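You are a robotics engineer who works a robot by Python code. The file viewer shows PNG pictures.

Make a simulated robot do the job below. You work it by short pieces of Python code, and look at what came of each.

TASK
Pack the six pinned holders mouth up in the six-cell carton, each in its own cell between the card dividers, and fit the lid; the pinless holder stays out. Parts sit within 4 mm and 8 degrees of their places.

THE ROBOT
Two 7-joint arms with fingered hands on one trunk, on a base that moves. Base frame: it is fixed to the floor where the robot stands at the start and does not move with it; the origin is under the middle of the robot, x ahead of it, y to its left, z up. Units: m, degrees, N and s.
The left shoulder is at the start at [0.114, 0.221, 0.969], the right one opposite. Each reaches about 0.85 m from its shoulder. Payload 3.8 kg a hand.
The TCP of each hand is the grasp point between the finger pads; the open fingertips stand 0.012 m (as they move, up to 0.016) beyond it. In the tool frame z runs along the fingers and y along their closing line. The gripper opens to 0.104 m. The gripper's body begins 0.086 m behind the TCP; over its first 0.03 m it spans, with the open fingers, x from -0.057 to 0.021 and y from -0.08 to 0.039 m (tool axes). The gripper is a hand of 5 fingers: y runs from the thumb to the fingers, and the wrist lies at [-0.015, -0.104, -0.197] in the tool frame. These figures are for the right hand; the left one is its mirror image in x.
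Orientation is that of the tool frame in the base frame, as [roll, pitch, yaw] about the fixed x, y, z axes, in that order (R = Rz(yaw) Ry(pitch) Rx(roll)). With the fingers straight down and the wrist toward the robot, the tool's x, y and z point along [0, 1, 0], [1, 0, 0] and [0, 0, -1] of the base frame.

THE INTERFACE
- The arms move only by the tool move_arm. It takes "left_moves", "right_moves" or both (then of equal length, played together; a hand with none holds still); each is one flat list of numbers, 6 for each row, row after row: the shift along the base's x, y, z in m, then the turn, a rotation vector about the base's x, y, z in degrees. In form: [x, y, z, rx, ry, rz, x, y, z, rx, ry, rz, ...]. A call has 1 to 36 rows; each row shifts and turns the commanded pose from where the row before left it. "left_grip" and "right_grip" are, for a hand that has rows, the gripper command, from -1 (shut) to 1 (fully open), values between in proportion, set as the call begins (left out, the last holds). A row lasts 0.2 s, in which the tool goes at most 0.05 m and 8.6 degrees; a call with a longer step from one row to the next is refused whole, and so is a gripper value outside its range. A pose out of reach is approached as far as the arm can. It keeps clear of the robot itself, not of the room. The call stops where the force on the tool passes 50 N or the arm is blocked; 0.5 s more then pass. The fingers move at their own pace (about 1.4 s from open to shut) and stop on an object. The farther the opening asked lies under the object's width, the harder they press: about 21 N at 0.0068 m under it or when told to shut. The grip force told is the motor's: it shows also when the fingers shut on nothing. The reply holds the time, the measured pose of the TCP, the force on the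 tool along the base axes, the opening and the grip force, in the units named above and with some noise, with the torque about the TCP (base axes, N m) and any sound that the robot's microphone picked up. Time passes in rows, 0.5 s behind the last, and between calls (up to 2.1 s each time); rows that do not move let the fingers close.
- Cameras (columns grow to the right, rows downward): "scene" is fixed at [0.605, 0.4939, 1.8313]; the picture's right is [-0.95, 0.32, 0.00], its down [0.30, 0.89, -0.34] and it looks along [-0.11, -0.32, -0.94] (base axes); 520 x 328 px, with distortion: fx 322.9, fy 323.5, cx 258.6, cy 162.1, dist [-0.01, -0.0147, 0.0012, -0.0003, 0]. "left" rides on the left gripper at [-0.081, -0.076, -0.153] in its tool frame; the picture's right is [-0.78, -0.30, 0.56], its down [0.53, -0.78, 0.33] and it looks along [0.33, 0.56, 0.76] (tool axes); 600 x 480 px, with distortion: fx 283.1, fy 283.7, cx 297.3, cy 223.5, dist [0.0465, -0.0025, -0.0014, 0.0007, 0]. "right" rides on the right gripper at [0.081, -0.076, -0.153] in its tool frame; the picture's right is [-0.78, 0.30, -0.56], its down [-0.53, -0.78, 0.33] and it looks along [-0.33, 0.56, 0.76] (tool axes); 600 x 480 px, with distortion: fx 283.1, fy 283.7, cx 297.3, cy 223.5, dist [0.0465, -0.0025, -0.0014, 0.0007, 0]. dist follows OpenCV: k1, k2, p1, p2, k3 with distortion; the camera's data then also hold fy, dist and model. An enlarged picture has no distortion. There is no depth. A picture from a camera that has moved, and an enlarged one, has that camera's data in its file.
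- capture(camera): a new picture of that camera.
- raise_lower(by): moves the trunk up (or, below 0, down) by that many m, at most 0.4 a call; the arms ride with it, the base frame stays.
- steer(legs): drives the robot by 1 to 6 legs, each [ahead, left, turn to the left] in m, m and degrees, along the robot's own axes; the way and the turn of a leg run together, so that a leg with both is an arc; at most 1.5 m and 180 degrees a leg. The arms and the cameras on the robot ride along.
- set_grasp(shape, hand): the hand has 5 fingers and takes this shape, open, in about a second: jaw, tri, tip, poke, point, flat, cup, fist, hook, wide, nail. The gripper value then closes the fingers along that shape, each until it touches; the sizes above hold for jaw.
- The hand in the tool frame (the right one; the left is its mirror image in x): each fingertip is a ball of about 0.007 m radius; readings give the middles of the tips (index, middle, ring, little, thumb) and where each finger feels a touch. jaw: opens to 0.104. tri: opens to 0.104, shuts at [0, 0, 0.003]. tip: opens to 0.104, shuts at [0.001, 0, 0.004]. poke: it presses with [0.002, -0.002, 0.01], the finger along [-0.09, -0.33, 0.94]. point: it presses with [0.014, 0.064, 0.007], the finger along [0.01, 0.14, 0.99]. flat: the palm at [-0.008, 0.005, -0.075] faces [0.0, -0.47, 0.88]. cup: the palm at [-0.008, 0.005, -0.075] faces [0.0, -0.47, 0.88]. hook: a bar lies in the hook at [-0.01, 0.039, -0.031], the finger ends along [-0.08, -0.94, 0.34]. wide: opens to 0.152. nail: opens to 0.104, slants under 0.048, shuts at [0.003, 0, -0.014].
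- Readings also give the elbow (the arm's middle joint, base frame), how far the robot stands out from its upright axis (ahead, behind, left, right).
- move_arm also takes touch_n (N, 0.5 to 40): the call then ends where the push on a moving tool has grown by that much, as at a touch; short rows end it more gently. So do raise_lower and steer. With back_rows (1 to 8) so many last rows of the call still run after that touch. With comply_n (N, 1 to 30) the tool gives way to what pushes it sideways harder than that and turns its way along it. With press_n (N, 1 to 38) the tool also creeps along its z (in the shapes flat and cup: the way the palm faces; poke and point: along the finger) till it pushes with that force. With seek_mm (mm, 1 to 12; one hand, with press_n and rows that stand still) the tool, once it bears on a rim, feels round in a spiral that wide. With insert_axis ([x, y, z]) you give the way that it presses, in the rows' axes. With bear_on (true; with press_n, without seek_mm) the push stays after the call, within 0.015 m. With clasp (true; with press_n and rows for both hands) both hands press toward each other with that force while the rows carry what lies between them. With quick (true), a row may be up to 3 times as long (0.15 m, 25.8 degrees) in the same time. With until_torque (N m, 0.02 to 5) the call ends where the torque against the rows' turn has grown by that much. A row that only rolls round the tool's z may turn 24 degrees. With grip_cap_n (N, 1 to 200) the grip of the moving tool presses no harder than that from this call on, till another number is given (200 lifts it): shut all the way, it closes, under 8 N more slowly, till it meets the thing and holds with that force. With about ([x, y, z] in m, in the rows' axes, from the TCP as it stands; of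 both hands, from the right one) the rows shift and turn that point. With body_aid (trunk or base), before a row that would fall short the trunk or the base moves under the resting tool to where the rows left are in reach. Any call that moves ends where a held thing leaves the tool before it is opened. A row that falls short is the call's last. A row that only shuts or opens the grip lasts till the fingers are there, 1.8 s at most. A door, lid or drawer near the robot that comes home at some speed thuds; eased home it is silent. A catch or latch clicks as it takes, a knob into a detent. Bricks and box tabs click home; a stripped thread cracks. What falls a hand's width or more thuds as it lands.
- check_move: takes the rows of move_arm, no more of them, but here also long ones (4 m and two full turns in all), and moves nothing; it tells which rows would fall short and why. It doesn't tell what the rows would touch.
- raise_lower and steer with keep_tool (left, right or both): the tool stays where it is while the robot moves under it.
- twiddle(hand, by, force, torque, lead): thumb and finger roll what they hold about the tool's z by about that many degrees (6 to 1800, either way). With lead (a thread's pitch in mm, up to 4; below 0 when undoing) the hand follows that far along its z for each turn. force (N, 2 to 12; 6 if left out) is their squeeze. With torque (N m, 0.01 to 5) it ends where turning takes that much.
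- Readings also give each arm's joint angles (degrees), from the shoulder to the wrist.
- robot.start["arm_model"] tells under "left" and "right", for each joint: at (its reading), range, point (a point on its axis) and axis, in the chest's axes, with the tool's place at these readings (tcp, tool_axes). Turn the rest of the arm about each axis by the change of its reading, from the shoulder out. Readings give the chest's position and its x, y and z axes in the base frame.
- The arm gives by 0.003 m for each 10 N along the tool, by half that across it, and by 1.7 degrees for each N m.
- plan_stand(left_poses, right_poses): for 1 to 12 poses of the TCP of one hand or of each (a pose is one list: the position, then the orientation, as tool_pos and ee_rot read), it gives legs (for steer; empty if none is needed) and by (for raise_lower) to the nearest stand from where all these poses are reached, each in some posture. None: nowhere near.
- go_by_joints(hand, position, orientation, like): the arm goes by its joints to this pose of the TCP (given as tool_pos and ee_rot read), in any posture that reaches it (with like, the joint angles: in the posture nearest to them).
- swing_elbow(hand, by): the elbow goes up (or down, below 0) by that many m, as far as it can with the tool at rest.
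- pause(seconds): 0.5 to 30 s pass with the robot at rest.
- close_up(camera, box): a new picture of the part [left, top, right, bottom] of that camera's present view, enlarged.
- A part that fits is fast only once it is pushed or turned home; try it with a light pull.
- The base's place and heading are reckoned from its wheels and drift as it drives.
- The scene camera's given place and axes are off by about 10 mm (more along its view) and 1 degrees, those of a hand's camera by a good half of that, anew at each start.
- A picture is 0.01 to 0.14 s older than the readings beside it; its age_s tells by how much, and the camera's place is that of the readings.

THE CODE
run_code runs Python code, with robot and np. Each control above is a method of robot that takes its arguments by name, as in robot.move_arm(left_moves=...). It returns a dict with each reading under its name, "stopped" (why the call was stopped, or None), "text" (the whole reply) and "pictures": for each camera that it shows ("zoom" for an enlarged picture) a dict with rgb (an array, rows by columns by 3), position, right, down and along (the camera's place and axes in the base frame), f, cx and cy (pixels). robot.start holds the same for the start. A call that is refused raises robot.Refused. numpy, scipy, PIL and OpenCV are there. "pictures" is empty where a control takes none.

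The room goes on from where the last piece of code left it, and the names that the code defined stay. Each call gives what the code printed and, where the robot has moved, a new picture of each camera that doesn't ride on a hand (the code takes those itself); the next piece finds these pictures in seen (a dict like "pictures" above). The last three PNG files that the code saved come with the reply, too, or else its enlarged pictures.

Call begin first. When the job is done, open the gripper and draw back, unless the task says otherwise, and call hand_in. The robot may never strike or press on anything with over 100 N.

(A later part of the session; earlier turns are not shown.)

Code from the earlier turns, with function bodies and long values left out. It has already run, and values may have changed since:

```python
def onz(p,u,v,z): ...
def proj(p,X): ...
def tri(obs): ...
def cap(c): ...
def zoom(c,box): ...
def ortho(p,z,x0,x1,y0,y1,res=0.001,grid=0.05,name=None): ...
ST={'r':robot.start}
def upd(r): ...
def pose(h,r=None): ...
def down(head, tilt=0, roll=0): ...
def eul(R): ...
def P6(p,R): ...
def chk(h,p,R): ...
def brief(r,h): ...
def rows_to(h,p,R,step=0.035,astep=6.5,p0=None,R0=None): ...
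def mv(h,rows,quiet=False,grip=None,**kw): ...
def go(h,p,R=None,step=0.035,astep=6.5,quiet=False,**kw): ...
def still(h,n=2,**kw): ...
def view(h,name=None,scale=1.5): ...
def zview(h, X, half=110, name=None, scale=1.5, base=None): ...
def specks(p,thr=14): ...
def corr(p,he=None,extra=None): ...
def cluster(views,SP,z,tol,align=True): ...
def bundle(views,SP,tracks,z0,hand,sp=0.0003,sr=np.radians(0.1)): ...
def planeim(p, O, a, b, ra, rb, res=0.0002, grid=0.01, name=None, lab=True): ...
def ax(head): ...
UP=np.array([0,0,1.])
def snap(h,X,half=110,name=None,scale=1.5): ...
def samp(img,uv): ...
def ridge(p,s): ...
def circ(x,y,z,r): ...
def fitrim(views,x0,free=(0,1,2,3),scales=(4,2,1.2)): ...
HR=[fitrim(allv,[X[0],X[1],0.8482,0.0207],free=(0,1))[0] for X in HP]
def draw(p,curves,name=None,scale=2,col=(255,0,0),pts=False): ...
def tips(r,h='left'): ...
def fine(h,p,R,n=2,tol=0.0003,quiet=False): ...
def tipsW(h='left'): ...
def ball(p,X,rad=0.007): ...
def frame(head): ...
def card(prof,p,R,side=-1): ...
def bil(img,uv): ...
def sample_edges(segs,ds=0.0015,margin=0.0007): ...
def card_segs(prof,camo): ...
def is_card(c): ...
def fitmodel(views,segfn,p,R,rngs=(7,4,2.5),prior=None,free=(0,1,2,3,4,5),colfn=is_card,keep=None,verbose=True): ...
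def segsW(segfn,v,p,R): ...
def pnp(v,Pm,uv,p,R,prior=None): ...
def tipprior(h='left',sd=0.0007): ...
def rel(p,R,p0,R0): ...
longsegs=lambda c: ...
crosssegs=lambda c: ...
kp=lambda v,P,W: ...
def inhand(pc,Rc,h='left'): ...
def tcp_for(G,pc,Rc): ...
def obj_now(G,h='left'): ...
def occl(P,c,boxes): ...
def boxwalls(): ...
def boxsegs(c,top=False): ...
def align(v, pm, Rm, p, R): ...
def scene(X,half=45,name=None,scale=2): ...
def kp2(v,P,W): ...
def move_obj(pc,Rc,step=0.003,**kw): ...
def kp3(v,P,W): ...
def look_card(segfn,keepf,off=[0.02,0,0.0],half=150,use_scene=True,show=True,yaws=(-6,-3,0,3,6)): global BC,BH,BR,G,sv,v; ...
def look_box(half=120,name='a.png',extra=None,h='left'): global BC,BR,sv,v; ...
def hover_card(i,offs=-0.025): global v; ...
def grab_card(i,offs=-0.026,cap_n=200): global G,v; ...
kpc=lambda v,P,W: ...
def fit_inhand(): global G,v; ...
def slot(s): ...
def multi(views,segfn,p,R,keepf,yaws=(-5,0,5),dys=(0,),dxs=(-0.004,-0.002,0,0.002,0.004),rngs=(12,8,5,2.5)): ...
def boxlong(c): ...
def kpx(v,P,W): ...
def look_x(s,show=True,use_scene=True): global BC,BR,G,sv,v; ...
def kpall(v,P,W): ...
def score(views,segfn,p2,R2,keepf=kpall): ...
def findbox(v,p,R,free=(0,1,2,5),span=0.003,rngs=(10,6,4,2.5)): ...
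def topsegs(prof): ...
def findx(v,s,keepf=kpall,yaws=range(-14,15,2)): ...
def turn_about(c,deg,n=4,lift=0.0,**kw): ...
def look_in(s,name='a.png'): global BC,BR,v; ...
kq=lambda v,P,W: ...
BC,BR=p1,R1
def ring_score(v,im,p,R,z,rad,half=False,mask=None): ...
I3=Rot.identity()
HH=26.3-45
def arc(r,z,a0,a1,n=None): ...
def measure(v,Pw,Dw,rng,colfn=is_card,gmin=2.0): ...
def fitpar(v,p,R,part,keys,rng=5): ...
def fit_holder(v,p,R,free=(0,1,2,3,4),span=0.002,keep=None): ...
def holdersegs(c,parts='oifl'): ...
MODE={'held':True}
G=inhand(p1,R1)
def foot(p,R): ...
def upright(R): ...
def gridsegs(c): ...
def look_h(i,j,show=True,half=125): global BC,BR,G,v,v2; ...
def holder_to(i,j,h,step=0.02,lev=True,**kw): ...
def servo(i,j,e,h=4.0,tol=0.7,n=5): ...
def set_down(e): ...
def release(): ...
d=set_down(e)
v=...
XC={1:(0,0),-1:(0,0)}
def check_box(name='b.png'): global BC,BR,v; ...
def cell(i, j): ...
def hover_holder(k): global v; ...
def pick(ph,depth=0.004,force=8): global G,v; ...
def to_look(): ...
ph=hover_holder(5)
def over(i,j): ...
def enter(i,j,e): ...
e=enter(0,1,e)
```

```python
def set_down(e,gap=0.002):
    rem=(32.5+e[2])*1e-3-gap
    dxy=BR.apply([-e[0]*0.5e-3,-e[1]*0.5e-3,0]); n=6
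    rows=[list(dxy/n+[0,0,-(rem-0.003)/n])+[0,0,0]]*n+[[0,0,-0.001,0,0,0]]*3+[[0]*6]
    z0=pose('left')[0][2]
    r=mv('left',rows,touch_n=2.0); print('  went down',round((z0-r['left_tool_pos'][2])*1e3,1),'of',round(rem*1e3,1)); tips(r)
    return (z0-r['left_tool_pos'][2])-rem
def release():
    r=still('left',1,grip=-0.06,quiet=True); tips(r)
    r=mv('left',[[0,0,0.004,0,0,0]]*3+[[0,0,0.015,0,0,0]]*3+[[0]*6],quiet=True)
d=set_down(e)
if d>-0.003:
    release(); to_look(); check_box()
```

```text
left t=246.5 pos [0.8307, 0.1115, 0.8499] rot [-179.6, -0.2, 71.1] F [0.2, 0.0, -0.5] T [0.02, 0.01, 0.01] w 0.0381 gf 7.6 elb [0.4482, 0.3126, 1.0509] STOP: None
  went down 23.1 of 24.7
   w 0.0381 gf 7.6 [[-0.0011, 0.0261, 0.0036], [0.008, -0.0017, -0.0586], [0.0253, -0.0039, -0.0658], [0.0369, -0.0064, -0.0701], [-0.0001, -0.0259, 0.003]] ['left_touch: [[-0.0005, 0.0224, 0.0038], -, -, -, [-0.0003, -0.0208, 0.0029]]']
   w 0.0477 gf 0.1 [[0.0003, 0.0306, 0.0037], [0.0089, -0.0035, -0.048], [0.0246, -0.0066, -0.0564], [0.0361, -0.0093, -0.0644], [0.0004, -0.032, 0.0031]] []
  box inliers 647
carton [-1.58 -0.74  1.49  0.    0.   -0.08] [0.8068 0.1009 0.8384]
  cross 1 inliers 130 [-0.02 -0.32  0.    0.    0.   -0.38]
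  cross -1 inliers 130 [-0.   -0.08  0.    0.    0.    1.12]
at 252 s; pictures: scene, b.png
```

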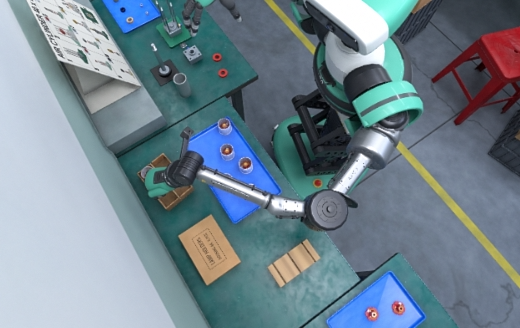

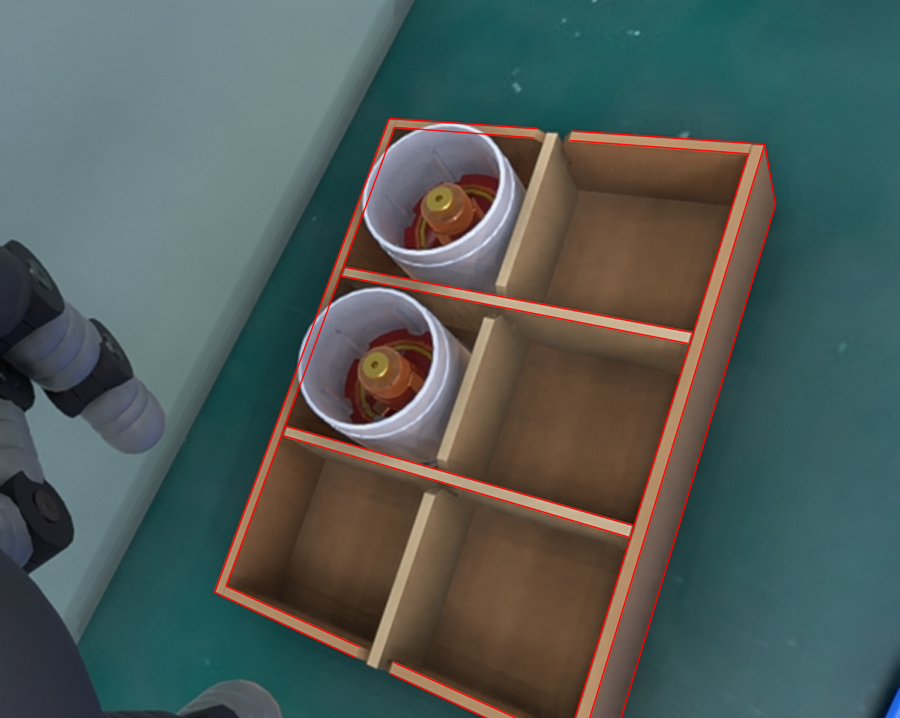

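```python
ph=hover_holder(6)
o=pick(ph)
e=None
if o is not None and 0.033<ST['r']['left_grip_width']<0.043:
    e=over(-1,1); e=enter(-1,1,e)
```

```text
left t=256.2 pos [0.5705, -0.0287, 0.8789] rot [180.0, 0.0, 70.9] F [-0.8, -0.2, 0.1] T [-0.01, 0.01, -0.02] w 0.0556 gf 0.1 elb [0.4372, 0.3458, 1.0652] STOP: None
  holder inliers 178 flange 29
holder 6 [-0.71 -0.49  1.58  0.    0.    0.  ]
  grasp err [ 0.4 -0.7  0.7]
   w 0.0397 gf 7.4 [[-0.0003, 0.0257, 0.0041], [0.009, -0.0031, -0.0578], [0.0254, -0.0058, -0.0646], [0.037, -0.0061, -0.0692], [0.0004, -0.0275, 0.0027]] ['left_touch: [[-0.0002, 0.0209, 0.0036], -, -, -, [-0.0009, -0.022, 0.003]]']
left t=262.8 pos [0.567, -0.0283, 0.9117] rot [-180.0, 0.1, 71.5] F [0.1, 0.6, -0.2] T [-0.04, -0.01, 0.02] w 0.0397 gf 7.9 elb [0.4384, 0.3477, 1.0753] STOP: None
   w 0.0397 gf 7.9 [[-0.0003, 0.0257, 0.0041], [0.0094, -0.0017, -0.0589], [0.0253, -0.0055, -0.0655], [0.037, -0.0061, -0.0692], [0.0004, -0.0275, 0.0027]] ['left_touch: [[0.0003, 0.0216, 0.0034], -, -, -, [-0.0002, -0.0225, 0.0028]]']
  holder inliers 150 flange 29
holder shift in hand [-0.99 -1.55 -1.55  0.21 -0.91 -0.  ] rim above TCP [ 0.0002 -0.0025 -0.0006]
cell width 48.6
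  box inliers 610
  carton [ 1.15  0.63 -1.4   0.    0.    0.1 ] [0.8079 0.1001 0.837 ]
  holder inliers 151 flange 29
  foot vs cell mm [-1.53  0.86  9.31] tilt [0.2 0.2] shift in hand [-0.4 -0.  -0.2]
  tcp [0.8098, 0.161, 0.8867] cmd [-0.1 -1.8 -5.3]
  box inliers 594
  carton [ 0.95 -1.21 -0.35  0.    0.   -0.02] [0.8072 0.0987 0.8366]
  holder inliers 151 flange 29
  foot vs cell mm [ 0.39 -0.07  4.75] tilt [0.1 0.2] shift in hand [-0.1 -1.7 -1.3]
left t=270.4 pos [0.8098, 0.1605, 0.8739] rot [-179.1, 0.7, 71.2] F [-0.1, -0.4, 0.4] T [0.02, -0.02, 0.01] w 0.0385 gf 8.2 elb [0.4273, 0.362, 1.0619] STOP: None
   w 0.0385 gf 8.2 [[0.0, 0.0259, 0.005], [0.0094, -0.0017, -0.0589], [0.0249, -0.0051, -0.0665], [0.037, -0.0061, -0.0692], [0.0, -0.0275, 0.0023]] ['left_touch: [[0.0013, 0.022, 0.0041], -, -, -, [0.0006, -0.0207, 0.0027]]']
  box inliers 551
  carton [-0.79  1.88  0.62  0.    0.   -0.02] [0.8086 0.1002 0.8373]
  holder inliers 110 flange 8
  foot vs cell mm [ 0.21  0.77 -6.82] tilt [0.9 0. ] shift in hand [2.2 1.9 1.9]
at 270 s; pictures: scene, c.png, b.png, a.png
```

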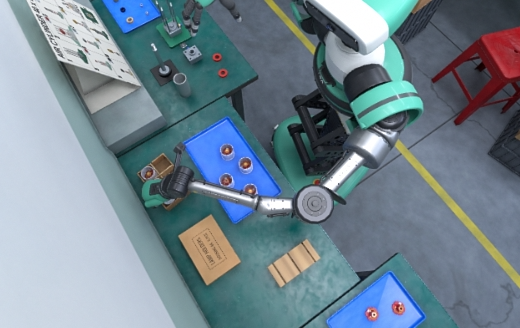

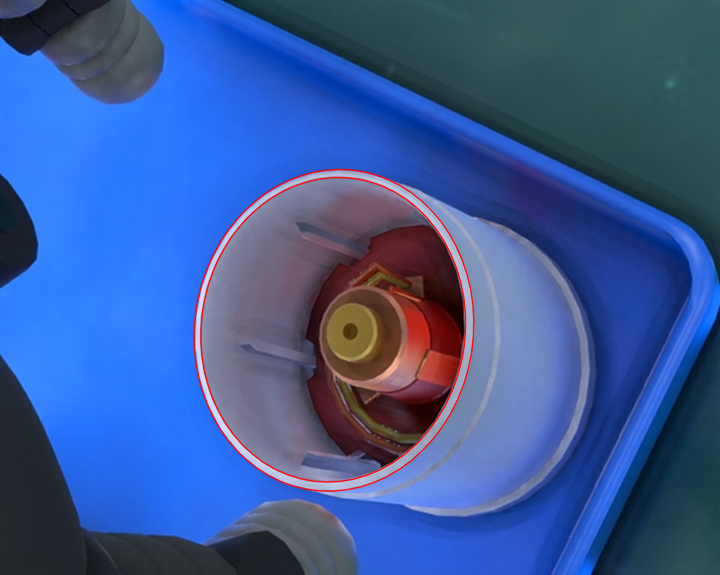

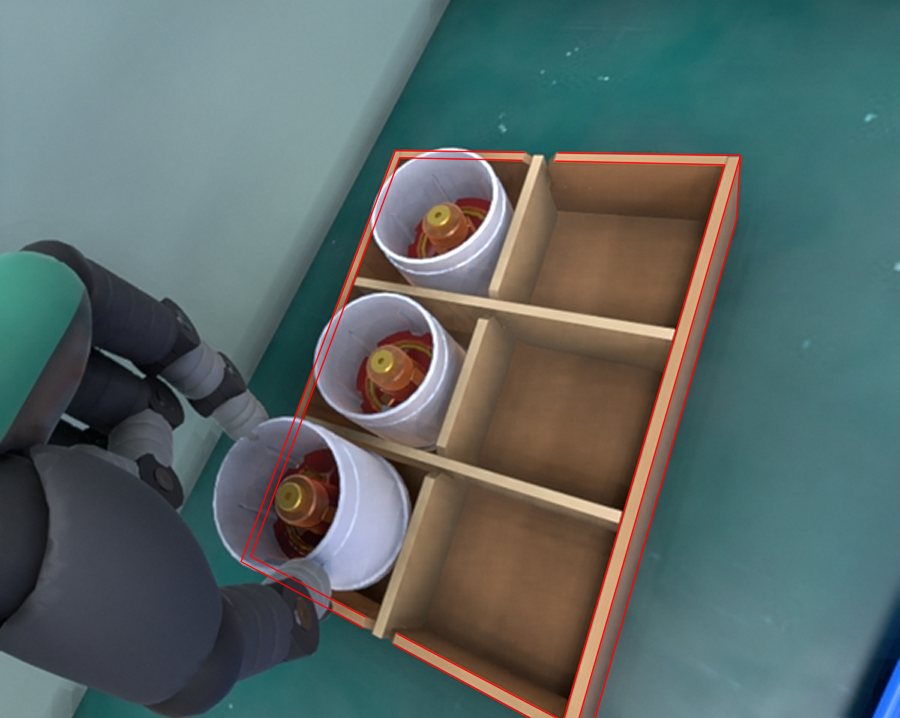

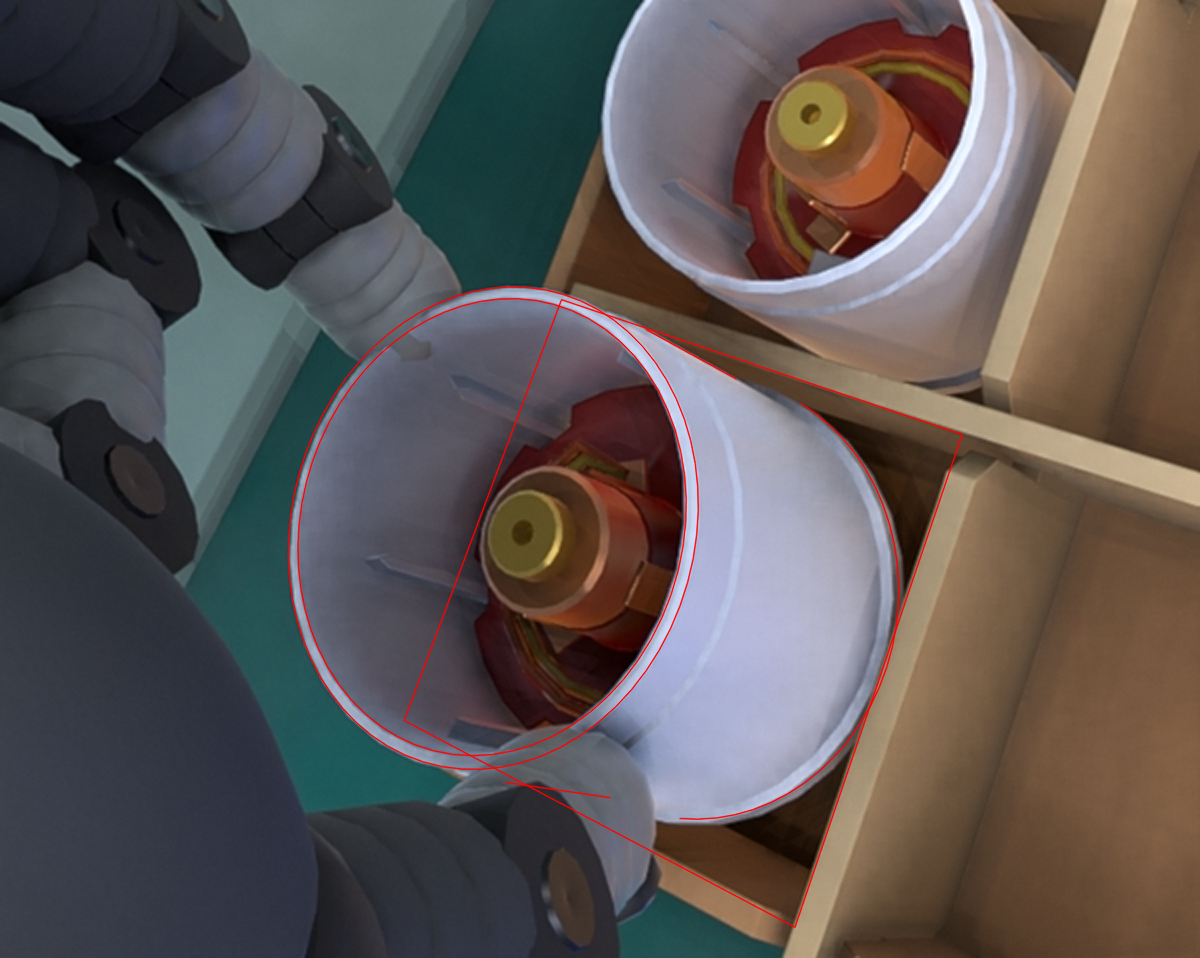

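```python
d=set_down(e,0.0015)
if d>-0.003:
    release(); to_look(); check_box()
```

```text
left t=272.7 pos [0.8087, 0.1595, 0.8506] rot [-179.2, 0.7, 71.2] F [0.0, -0.5, 0.1] T [0.02, -0.01, 0.01] w 0.0385 gf 8.1 elb [0.4267, 0.3599, 1.0511] STOP: None
  went down 23.3 of 24.2
   w 0.0385 gf 8.1 [[0.0, 0.0259, 0.005], [0.0094, -0.0017, -0.0589], [0.0249, -0.0051, -0.0665], [0.037, -0.0061, -0.0692], [0.0, -0.0275, 0.0023]] ['left_touch: [[0.0008, 0.0219, 0.0039], -, -, -, [0.0003, -0.021, 0.0035]]']
   w 0.0479 gf 0.1 [[-0.0006, 0.0311, 0.0044], [0.0093, -0.0038, -0.0477], [0.025, -0.0069, -0.0565], [0.0351, -0.0073, -0.0635], [0.0006, -0.0318, 0.0031]] []
  box inliers 613
carton [-1.16 -1.12  1.26  0.    0.    0.03] [0.8071 0.1008 0.8385]
  cross 1 inliers 130 [-0.01 -0.08  0.    0.    0.   -0.38]
  cross -1 inliers 130 [ 0.   -0.05  0.    0.    0.    1.12]
at 277 s; pictures: scene, b.png
```

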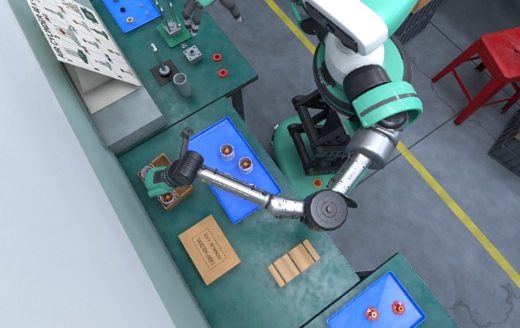

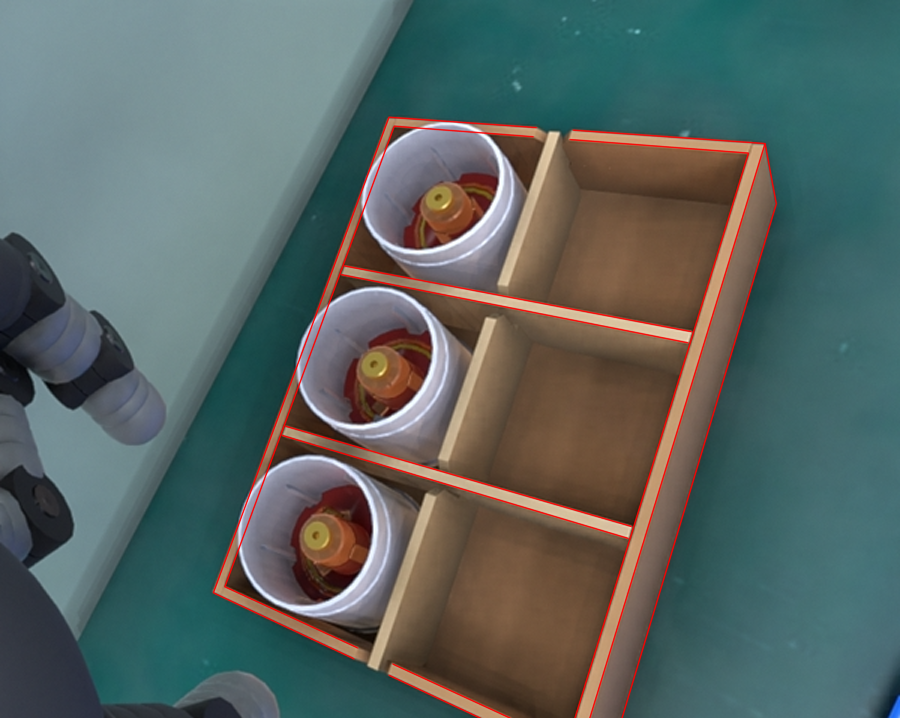

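```python
ltop=lambda c:[s for s in longsegs(c) if s[0][2]>-1e-4 and s[1][2]>-1e-4]
pl,Rl=fitmodel([v],ltop,BC,BR,rngs=(5,3,2),free=(1,5)); LY=rel(pl,Rl,BC,BR)[[1,5]]; print(LY)
def cell(i,j):
    y=j*0.026+0.5*(LY[0]*1e-3+np.radians(LY[1])*i*0.052)
    def xc(s): return s*0.0261+XC[s][0]*1e-3-np.radians(XC[s][1])*y
    lo={-1:-0.07675,0:xc(-1)+0.0015,1:xc(1)+0.0015}[i]; hi={-1:xc(-1)-0.0015,0:xc(1)-0.0015,1:0.07675}[i]
    cell.width=hi-lo
    return BC+BR.apply([(lo+hi)/2,y,0])
ph=hover_holder(4)
o=pick(ph,0.0045)
e=None
if o is not None and 0.033<ST['r']['left_grip_width']<0.043:
    e=over(1,-1); e=enter(1,-1,e)
```

```text
fit n [178] med px 0.08 sd [0.02 0.02]
[-0.36  0.03]
left t=281.7 pos [0.585, 0.0651, 0.877] rot [-179.9, 0.0, 70.9] F [-0.8, 0.5, 0.9] T [0.01, 0.0, 0.03] w 0.0598 gf 0.1 elb [0.3821, 0.4263, 1.0611] STOP: None
  holder inliers 170 flange 29
holder 4 [-0.58 -1.4  -0.94  0.    0.    0.  ]
  grasp err [ 0.7 -0.3  0.9]
   w 0.0394 gf 8.4 [[0.0004, 0.0262, 0.004], [0.0087, -0.0044, -0.0564], [0.0252, -0.0067, -0.0635], [0.0358, -0.0067, -0.0682], [-0.0005, -0.0273, 0.003]] ['left_touch: [[-0.0006, 0.0207, 0.0041], -, -, -, [0.0, -0.0204, 0.0028]]']
left t=288.4 pos [0.5819, 0.0658, 0.9088] rot [179.9, 0.0, 71.4] F [0.2, 0.0, -0.4] T [0.0, 0.0, 0.0] w 0.0394 gf 7.7 elb [0.3822, 0.4234, 1.0739] STOP: None
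   w 0.0394 gf 7.7 [[0.0004, 0.0262, 0.004], [0.0084, -0.0026, -0.0589], [0.0246, -0.0059, -0.0652], [0.0372, -0.0067, -0.0704], [-0.0005, -0.0273, 0.003]] ['left_touch: [[0.0001, 0.0222, 0.0036], -, -, -, [0.0007, -0.0215, 0.0028]]']
  holder inliers 150 flange 29
holder shift in hand [ 1.01  0.1   0.79 -0.1  -0.82  0.  ] rim above TCP [ 0.0022 -0.0003  0.0027]
cell width 49.4
  box inliers 446
  carton [ 2.07 -0.1  -1.61  0.    0.   -0.12] [0.8078 0.0989 0.8369]
  holder inliers 153 flange 30
  foot vs cell mm [-2.45 -1.99  9.05] tilt [0.6 0.7] shift in hand [ 0.1  0.3 -1.9]
  tcp [0.8042, 0.0398, 0.8826] cmd [ 2.8 -1.4 -5.1]
  box inliers 413
  carton [-0.19 -0.24  0.38  0.    0.    0.01] [0.8075 0.0989 0.8373]
  holder inliers 154 flange 30
  foot vs cell mm [0.23 0.19 4.07] tilt [0.8 0.8] shift in hand [-0.3  0.6  1.1]
left t=295.1 pos [0.8049, 0.0399, 0.8727] rot [-179.3, 0.1, 71.3] F [0.4, -0.1, -0.7] T [0.02, -0.01, 0.0] w 0.0359 gf 7.9 elb [0.4576, 0.294, 1.0652] STOP: None
   w 0.0359 gf 7.9 [[0.0004, 0.0262, 0.004], [0.0084, -0.0026, -0.0589], [0.025, -0.004, -0.0661], [0.0372, -0.0067, -0.0704], [0.0003, -0.0253, 0.0035]] ['left_touch: [[0.0005, 0.0213, 0.0045], -, -, -, [0.0002, -0.0207, 0.0031]]']
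  box inliers 393
  carton [0.16 0.96 0.12 0.   0.   0.02] [0.8085 0.0992 0.8374]
  holder inliers 146 flange 24
  foot vs cell mm [ 0.78  0.6  -6.  ] tilt [0.8 0.7] shift in hand [ 0.8 -0.3 -0. ]
at 295 s; pictures: scene, c.png, b.png, a.png
```

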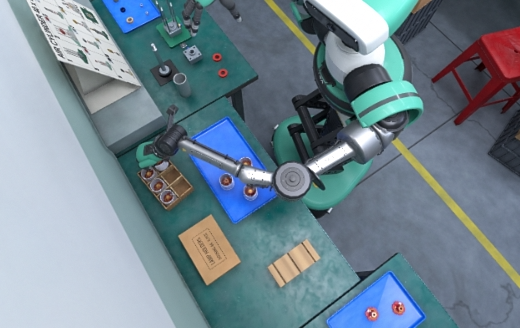

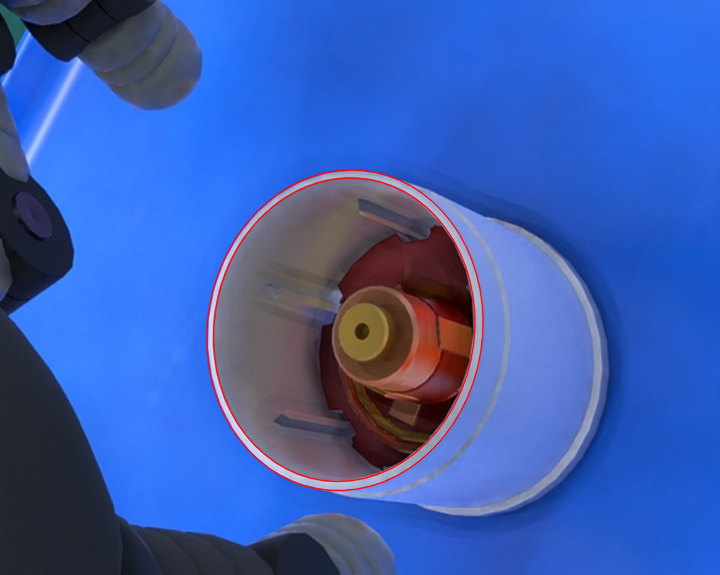

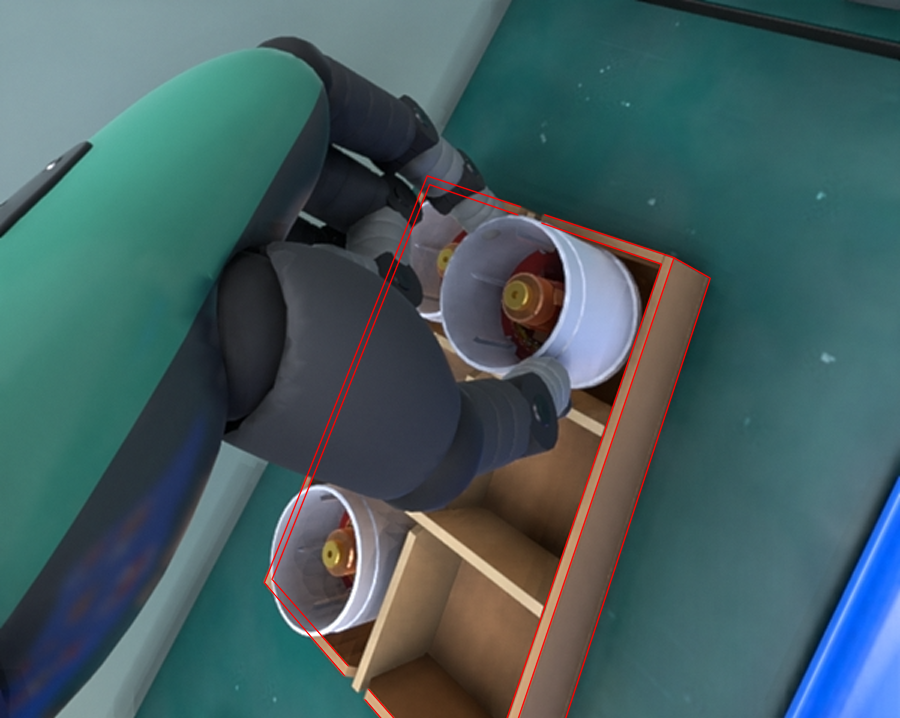

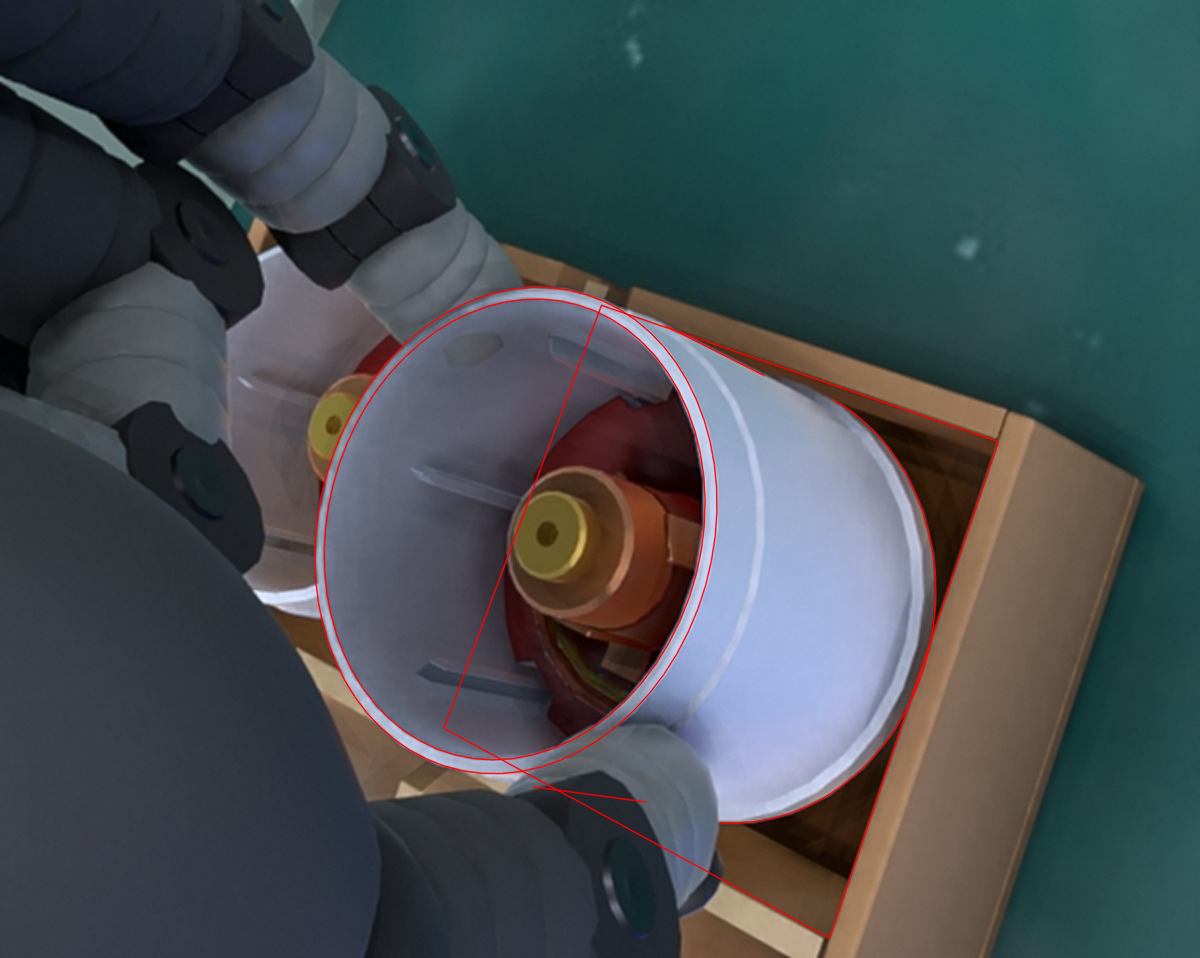

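```python
d=set_down(e,0.0025)
if d>-0.003:
    release(); to_look(); check_box()
    pl,Rl=fitmodel([v],ltop,BC,BR,rngs=(5,3,2),free=(1,5)); LY=rel(pl,Rl,BC,BR)[[1,5]]; print(LY)
```

```text
left t=297.4 pos [0.8027, 0.0401, 0.849] rot [-179.3, 0.1, 71.3] F [-0.7, -0.1, 0.1] T [-0.03, 0.02, 0.02] w 0.0359 gf 8.4 elb [0.4555, 0.2947, 1.0525] STOP: None
  went down 23.7 of 24.0
   w 0.0359 gf 8.4 [[0.0004, 0.0262, 0.004], [0.0084, -0.0026, -0.0589], [0.025, -0.004, -0.0661], [0.0372, -0.0067, -0.0704], [0.0004, -0.0251, 0.0033]] ['left_touch: [[0.0, 0.0222, 0.0034], -, -, -, [-0.0006, -0.0207, 0.0029]]']
   w 0.0486 gf 0.0 [[-0.0008, 0.0316, 0.0036], [0.009, -0.0037, -0.0471], [0.0256, -0.0072, -0.0566], [0.0363, -0.0069, -0.0644], [0.0002, -0.0319, 0.0034]] []
  box inliers 594
carton [-1.47 -0.52  0.51  0.    0.    0.1 ] [0.8074 0.1003 0.8379]
  cross 1 inliers 130 [-0.01 -0.13  0.    0.    0.   -0.39]
  cross -1 inliers 130 [-0.  -0.1  0.   0.   0.   1.1]
  fit n [174] med px 0.08 sd [0.02 0.02]
[-0.4   0.04]
at 303 s; pictures: scene, b.png
```

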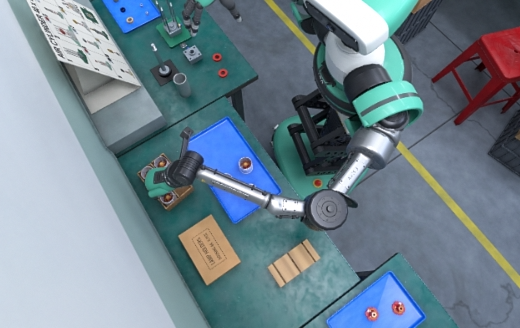

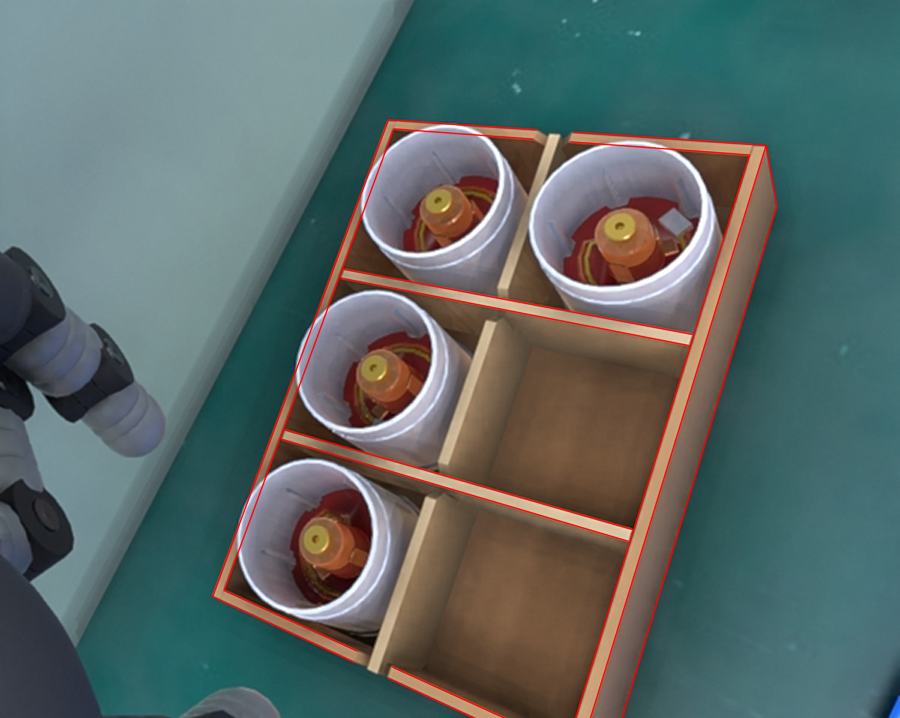

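```python
ph=hover_holder(1)
o=pick(ph,0.0045)
e=None
if o is not None and 0.033<ST['r']['left_grip_width']<0.043:
    e=over(0,-1); e=enter(0,-1,e)
```

```text
left t=306.9 pos [0.5397, 0.1319, 0.8784] rot [-179.7, -0.3, 71.3] F [0.1, 0.0, -0.5] T [0.01, 0.01, 0.0] w 0.0573 gf 0.0 elb [0.3108, 0.4807, 1.0692] STOP: None
  holder inliers 177 flange 30
holder 1 [-0.05 -1.31  0.66  0.    0.    0.  ]
  grasp err [2.3 1.6 1.2]
  grasp err [1.  1.5 0.5]
   w 0.0376 gf 8.1 [[-0.0002, 0.0267, 0.0046], [0.0092, -0.0036, -0.0566], [0.0236, -0.0066, -0.0627], [0.0364, -0.0074, -0.0694], [0.0009, -0.0274, 0.003]] ['left_touch: [[-0.0003, 0.0217, 0.003], -, -, -, [0.0006, -0.0207, 0.0033]]']
left t=314.0 pos [0.538, 0.1305, 0.9122] rot [179.5, 0.3, 71.1] F [-0.2, 0.7, -0.2] T [-0.02, -0.01, -0.04] w 0.0371 gf 7.7 elb [0.3081, 0.4791, 1.08] STOP: None
   w 0.0371 gf 7.7 [[-0.0002, 0.0267, 0.0046], [0.0094, -0.0044, -0.0578], [0.0255, -0.0052, -0.0656], [0.0367, -0.0048, -0.0711], [0.0007, -0.0273, 0.0036]] ['left_touch: [[-0.0005, 0.0222, 0.0042], -, -, -, [0.0012, -0.0206, 0.0032]]']
  holder inliers 148 flange 30
holder shift in hand [ 1.   -0.33 -2.66  0.11 -0.19  0.  ] rim above TCP [ 0.0026  0.0008 -0.0012]
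cell width 48.5
  box inliers 531
  carton [ 0.43 -0.32 -1.12  0.    0.   -0.03] [0.8073 0.0998 0.8368]
  holder inliers 143 flange 30
  foot vs cell mm [-1.96 -1.58  8.8 ] tilt [ 0. -0.] shift in hand [-0.2  0.7  0.6]
  tcp [0.7822, 0.0883, 0.8841] cmd [ 2.3 -1.1 -4.8]
  box inliers 533
  carton [ 0.14  0.42  0.14  0.    0.   -0.08] [0.8077 0.0998 0.837 ]
  holder inliers 145 flange 30
  foot vs cell mm [ 0.36 -0.17  3.8 ] tilt [-0.1 -0. ] shift in hand [-0.7 -1.2  0.4]
left t=320.9 pos [0.7804, 0.0868, 0.8756] rot [179.5, 0.3, 71.1] F [0.8, 0.1, 0.3] T [0.01, 0.01, 0.0] w 0.0372 gf 7.7 elb [0.4347, 0.3501, 1.0616] STOP: None
   w 0.0372 gf 7.7 [[-0.0002, 0.0267, 0.0046], [0.0094, -0.0044, -0.0578], [0.0249, -0.004, -0.066], [0.0367, -0.0048, -0.0711], [0.0008, -0.0267, 0.0022]] ['left_touch: [[-0.0007, 0.0219, 0.005], -, -, -, [0.0015, -0.0212, 0.0032]]']
  box inliers 518
  carton [-0.98  0.83 -0.02  0.    0.    0.01] [0.8081 0.1011 0.8369]
  holder inliers 137 flange 20
  foot vs cell mm [ 0.08 -0.98 -6.25] tilt [-0.  -0.1] shift in hand [ 1.3  2.6 -1.6]
at 321 s; pictures: scene, c.png, b.png, a.png
```

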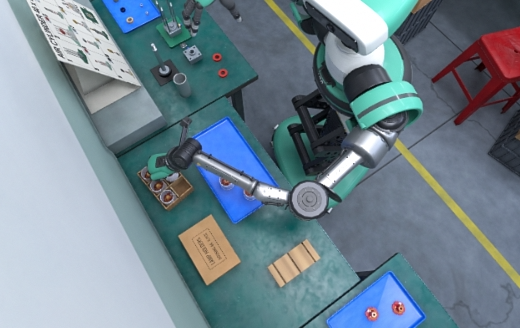

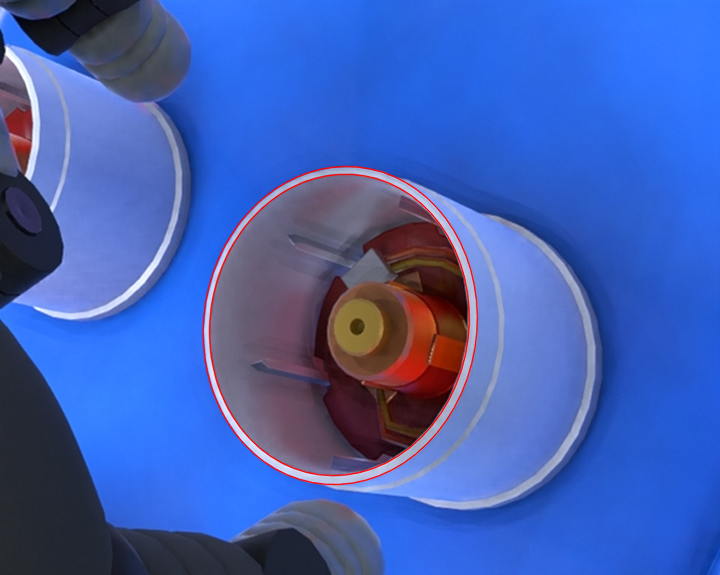

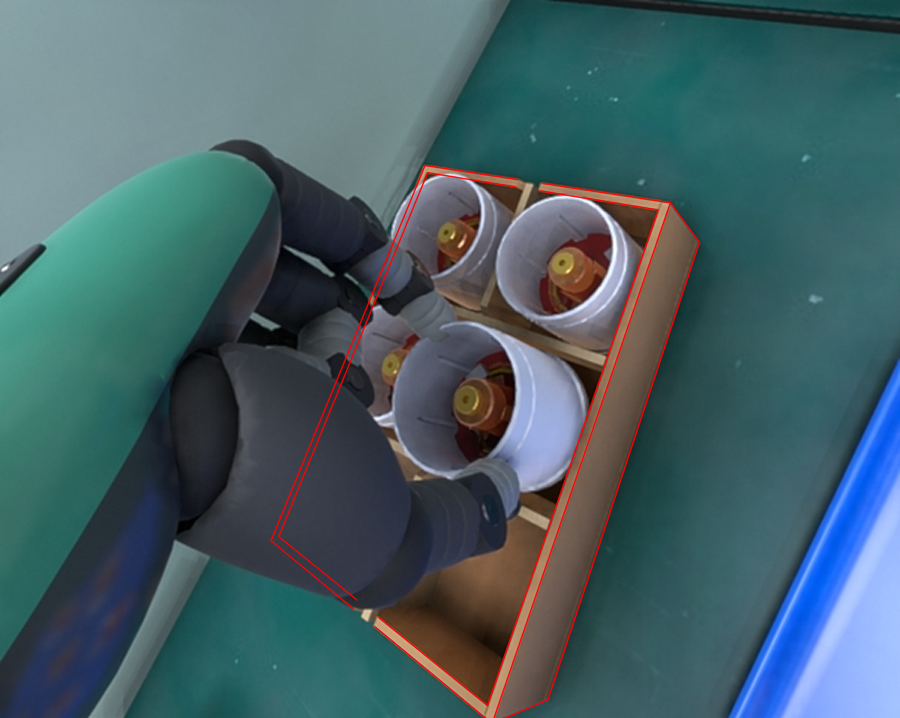

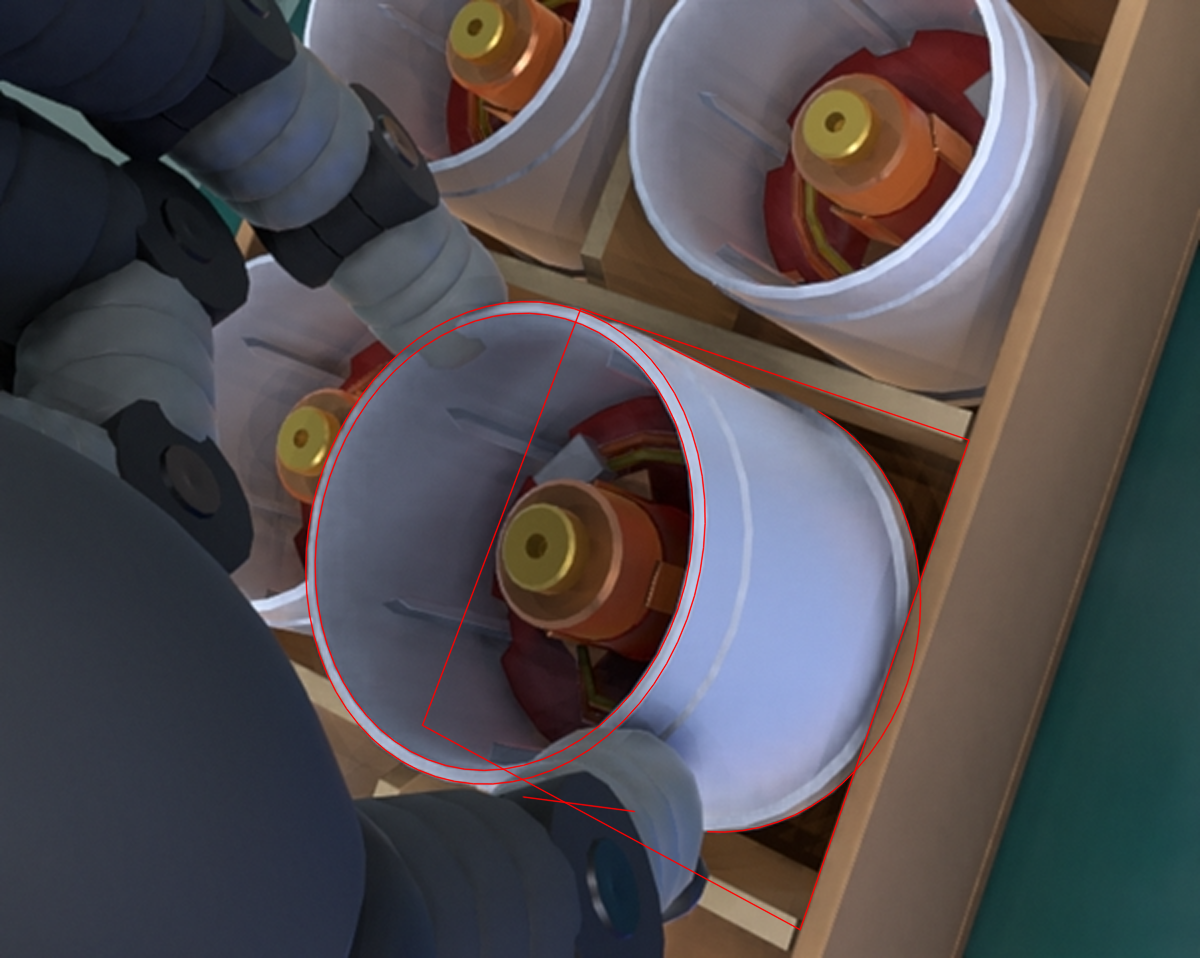

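```python
d=set_down(e,0.0015)
if d>-0.003:
    release(); to_look(); check_box()
    pl,Rl=fitmodel([v],ltop,BC,BR,rngs=(5,3,2),free=(1,5)); LY=rel(pl,Rl,BC,BR)[[1,5]]; print(LY)
```

```text
left t=323.2 pos [0.7818, 0.0881, 0.8498] rot [179.5, 0.3, 71.1] F [-0.3, -0.5, -0.2] T [0.0, 0.01, -0.01] w 0.0372 gf 8.0 elb [0.4344, 0.3497, 1.0502] STOP: None
  went down 25.8 of 24.8
   w 0.0372 gf 8.0 [[-0.0002, 0.0267, 0.0046], [0.0094, -0.0044, -0.0578], [0.0249, -0.004, -0.066], [0.0367, -0.0048, -0.0711], [0.0008, -0.0267, 0.0022]] ['left_touch: [[-0.0002, 0.0215, 0.0035], -, -, -, [0.0005, -0.0216, 0.0032]]']
   w 0.0484 gf 0.2 [[-0.0003, 0.0309, 0.0046], [0.0087, -0.0037, -0.0482], [0.0253, -0.0065, -0.0582], [0.0369, -0.0067, -0.0637], [0.0005, -0.0329, 0.002]] []
  box inliers 595
carton [0.07 0.21 1.51 0.   0.   0.03] [0.8083 0.1011 0.8384]
  cross 1 inliers 121 [-0.  -0.1  0.   0.   0.  -0.4]
  cross -1 inliers 130 [ 0.   -0.13  0.    0.    0.    1.08]
  fit n [174] med px 0.08 sd [0.02 0.02]
[-0.41  0.04]
at 328 s; pictures: scene, b.png
```

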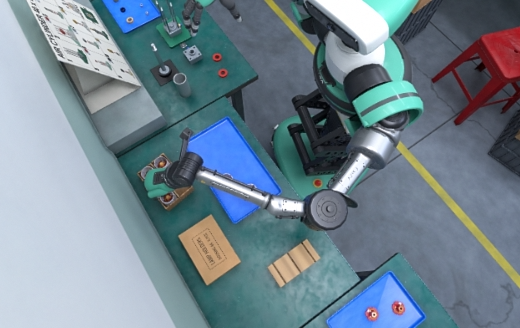

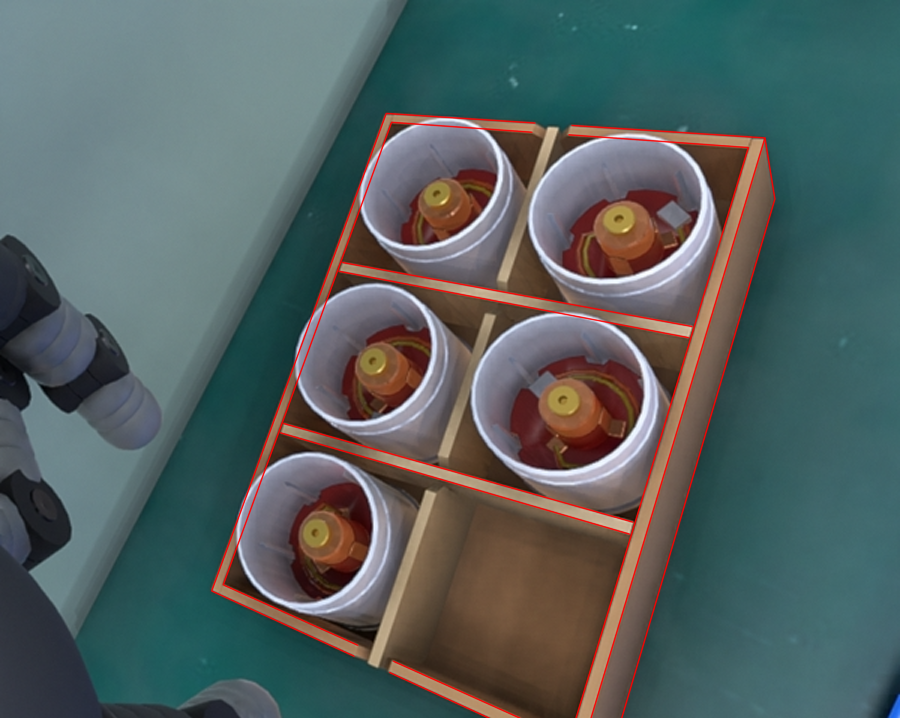

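```python
print(chk('left',HR[0][:3]+0.07*UP,down(HH)))
ph=hover_holder(0)
o=pick(ph,0.005)
e=None
if o is not None and 0.033<ST['r']['left_grip_width']<0.043:
    e=over(-1,-1); e=enter(-1,-1,e)
```

```text
every row is in reach
left t=332.7 pos [0.5492, 0.2229, 0.8775] rot [-179.8, 0.0, 71.3] F [-0.1, 0.6, 0.6] T [0.0, 0.0, 0.0] w 0.0564 gf 0.0 elb [0.2312, 0.5098, 1.0856] STOP: None
  holder inliers 181 flange 30
holder 0 [ 1.67 -0.2  -1.02  0.    0.    0.  ]
  grasp err [-2.2 -0.8  1.3]
  grasp err [-0.1 -0.1  0.3]
   w 0.0395 gf 7.9 [[0.0001, 0.0259, 0.0023], [0.0082, -0.0041, -0.0565], [0.0242, -0.0069, -0.0625], [0.0359, -0.0071, -0.0694], [0.0003, -0.027, 0.0027]] ['left_touch: [[0.0009, 0.0221, 0.0037], -, -, -, [0.0005, -0.0202, 0.003]]']
left t=340.0 pos [0.5516, 0.2236, 0.9073] rot [179.8, 0.0, 71.3] F [0.1, -0.7, -0.4] T [0.0, -0.01, 0.03] w 0.0395 gf 8.1 elb [0.2297, 0.5095, 1.0883] STOP: None
   w 0.0395 gf 8.1 [[0.0001, 0.0259, 0.0023], [0.0077, -0.0026, -0.059], [0.0253, -0.0045, -0.0649], [0.0371, -0.0063, -0.0701], [0.0003, -0.027, 0.0027]] ['left_touch: [[0.0004, 0.0222, 0.0044], -, -, -, [0.0003, -0.0211, 0.0036]]']
  holder inliers 155 flange 30
holder shift in hand [ 1.62 -1.74  1.99  0.11 -0.02  0.  ] rim above TCP [ 0.0022 -0.0022  0.0039]
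cell width 49.5
  box inliers 492
  carton [ 0.03 -1.42 -0.99  0.    0.    0.13] [0.807  0.1005 0.8375]
  holder inliers 156 flange 30
  foot vs cell mm [-2.23  1.26  7.49] tilt [0.2 0. ] shift in hand [-1.6  2.  -1.5]
  tcp [0.7608, 0.1375, 0.8813] cmd [-0.2 -2.6 -3.5]
  box inliers 485
  carton [ 0.56  0.7   0.59  0.    0.   -0.04] [0.8079 0.1003 0.838 ]
  holder inliers 156 flange 30
  foot vs cell mm [0.2  0.01 3.78] tilt [ 0.2 -0. ] shift in hand [ 1.1 -0.9  1.4]
left t=347.0 pos [0.7622, 0.1367, 0.8704] rot [179.8, 0.0, 71.3] F [0.7, -0.2, -0.1] T [-0.02, 0.02, -0.02] w 0.0394 gf 8.1 elb [0.4116, 0.392, 1.0599] STOP: None
   w 0.0394 gf 8.1 [[0.0001, 0.0259, 0.0023], [0.0077, -0.0026, -0.059], [0.0253, -0.0045, -0.0649], [0.0371, -0.0063, -0.0701], [0.0003, -0.027, 0.0027]] ['left_touch: [[0.0001, 0.0219, 0.004], -, -, -, [-0.0002, -0.0213, 0.0029]]']
  box inliers 478
  carton [ 0.86 -0.04  0.2   0.    0.   -0.09] [0.8082 0.0995 0.8382]
  holder inliers 146 flange 23
  foot vs cell mm [ 0.92  0.27 -5.79] tilt [ 0.2 -0.1] shift in hand [-0.6 -0.5  1.5]
at 347 s; pictures: scene, c.png, b.png, a.png
```

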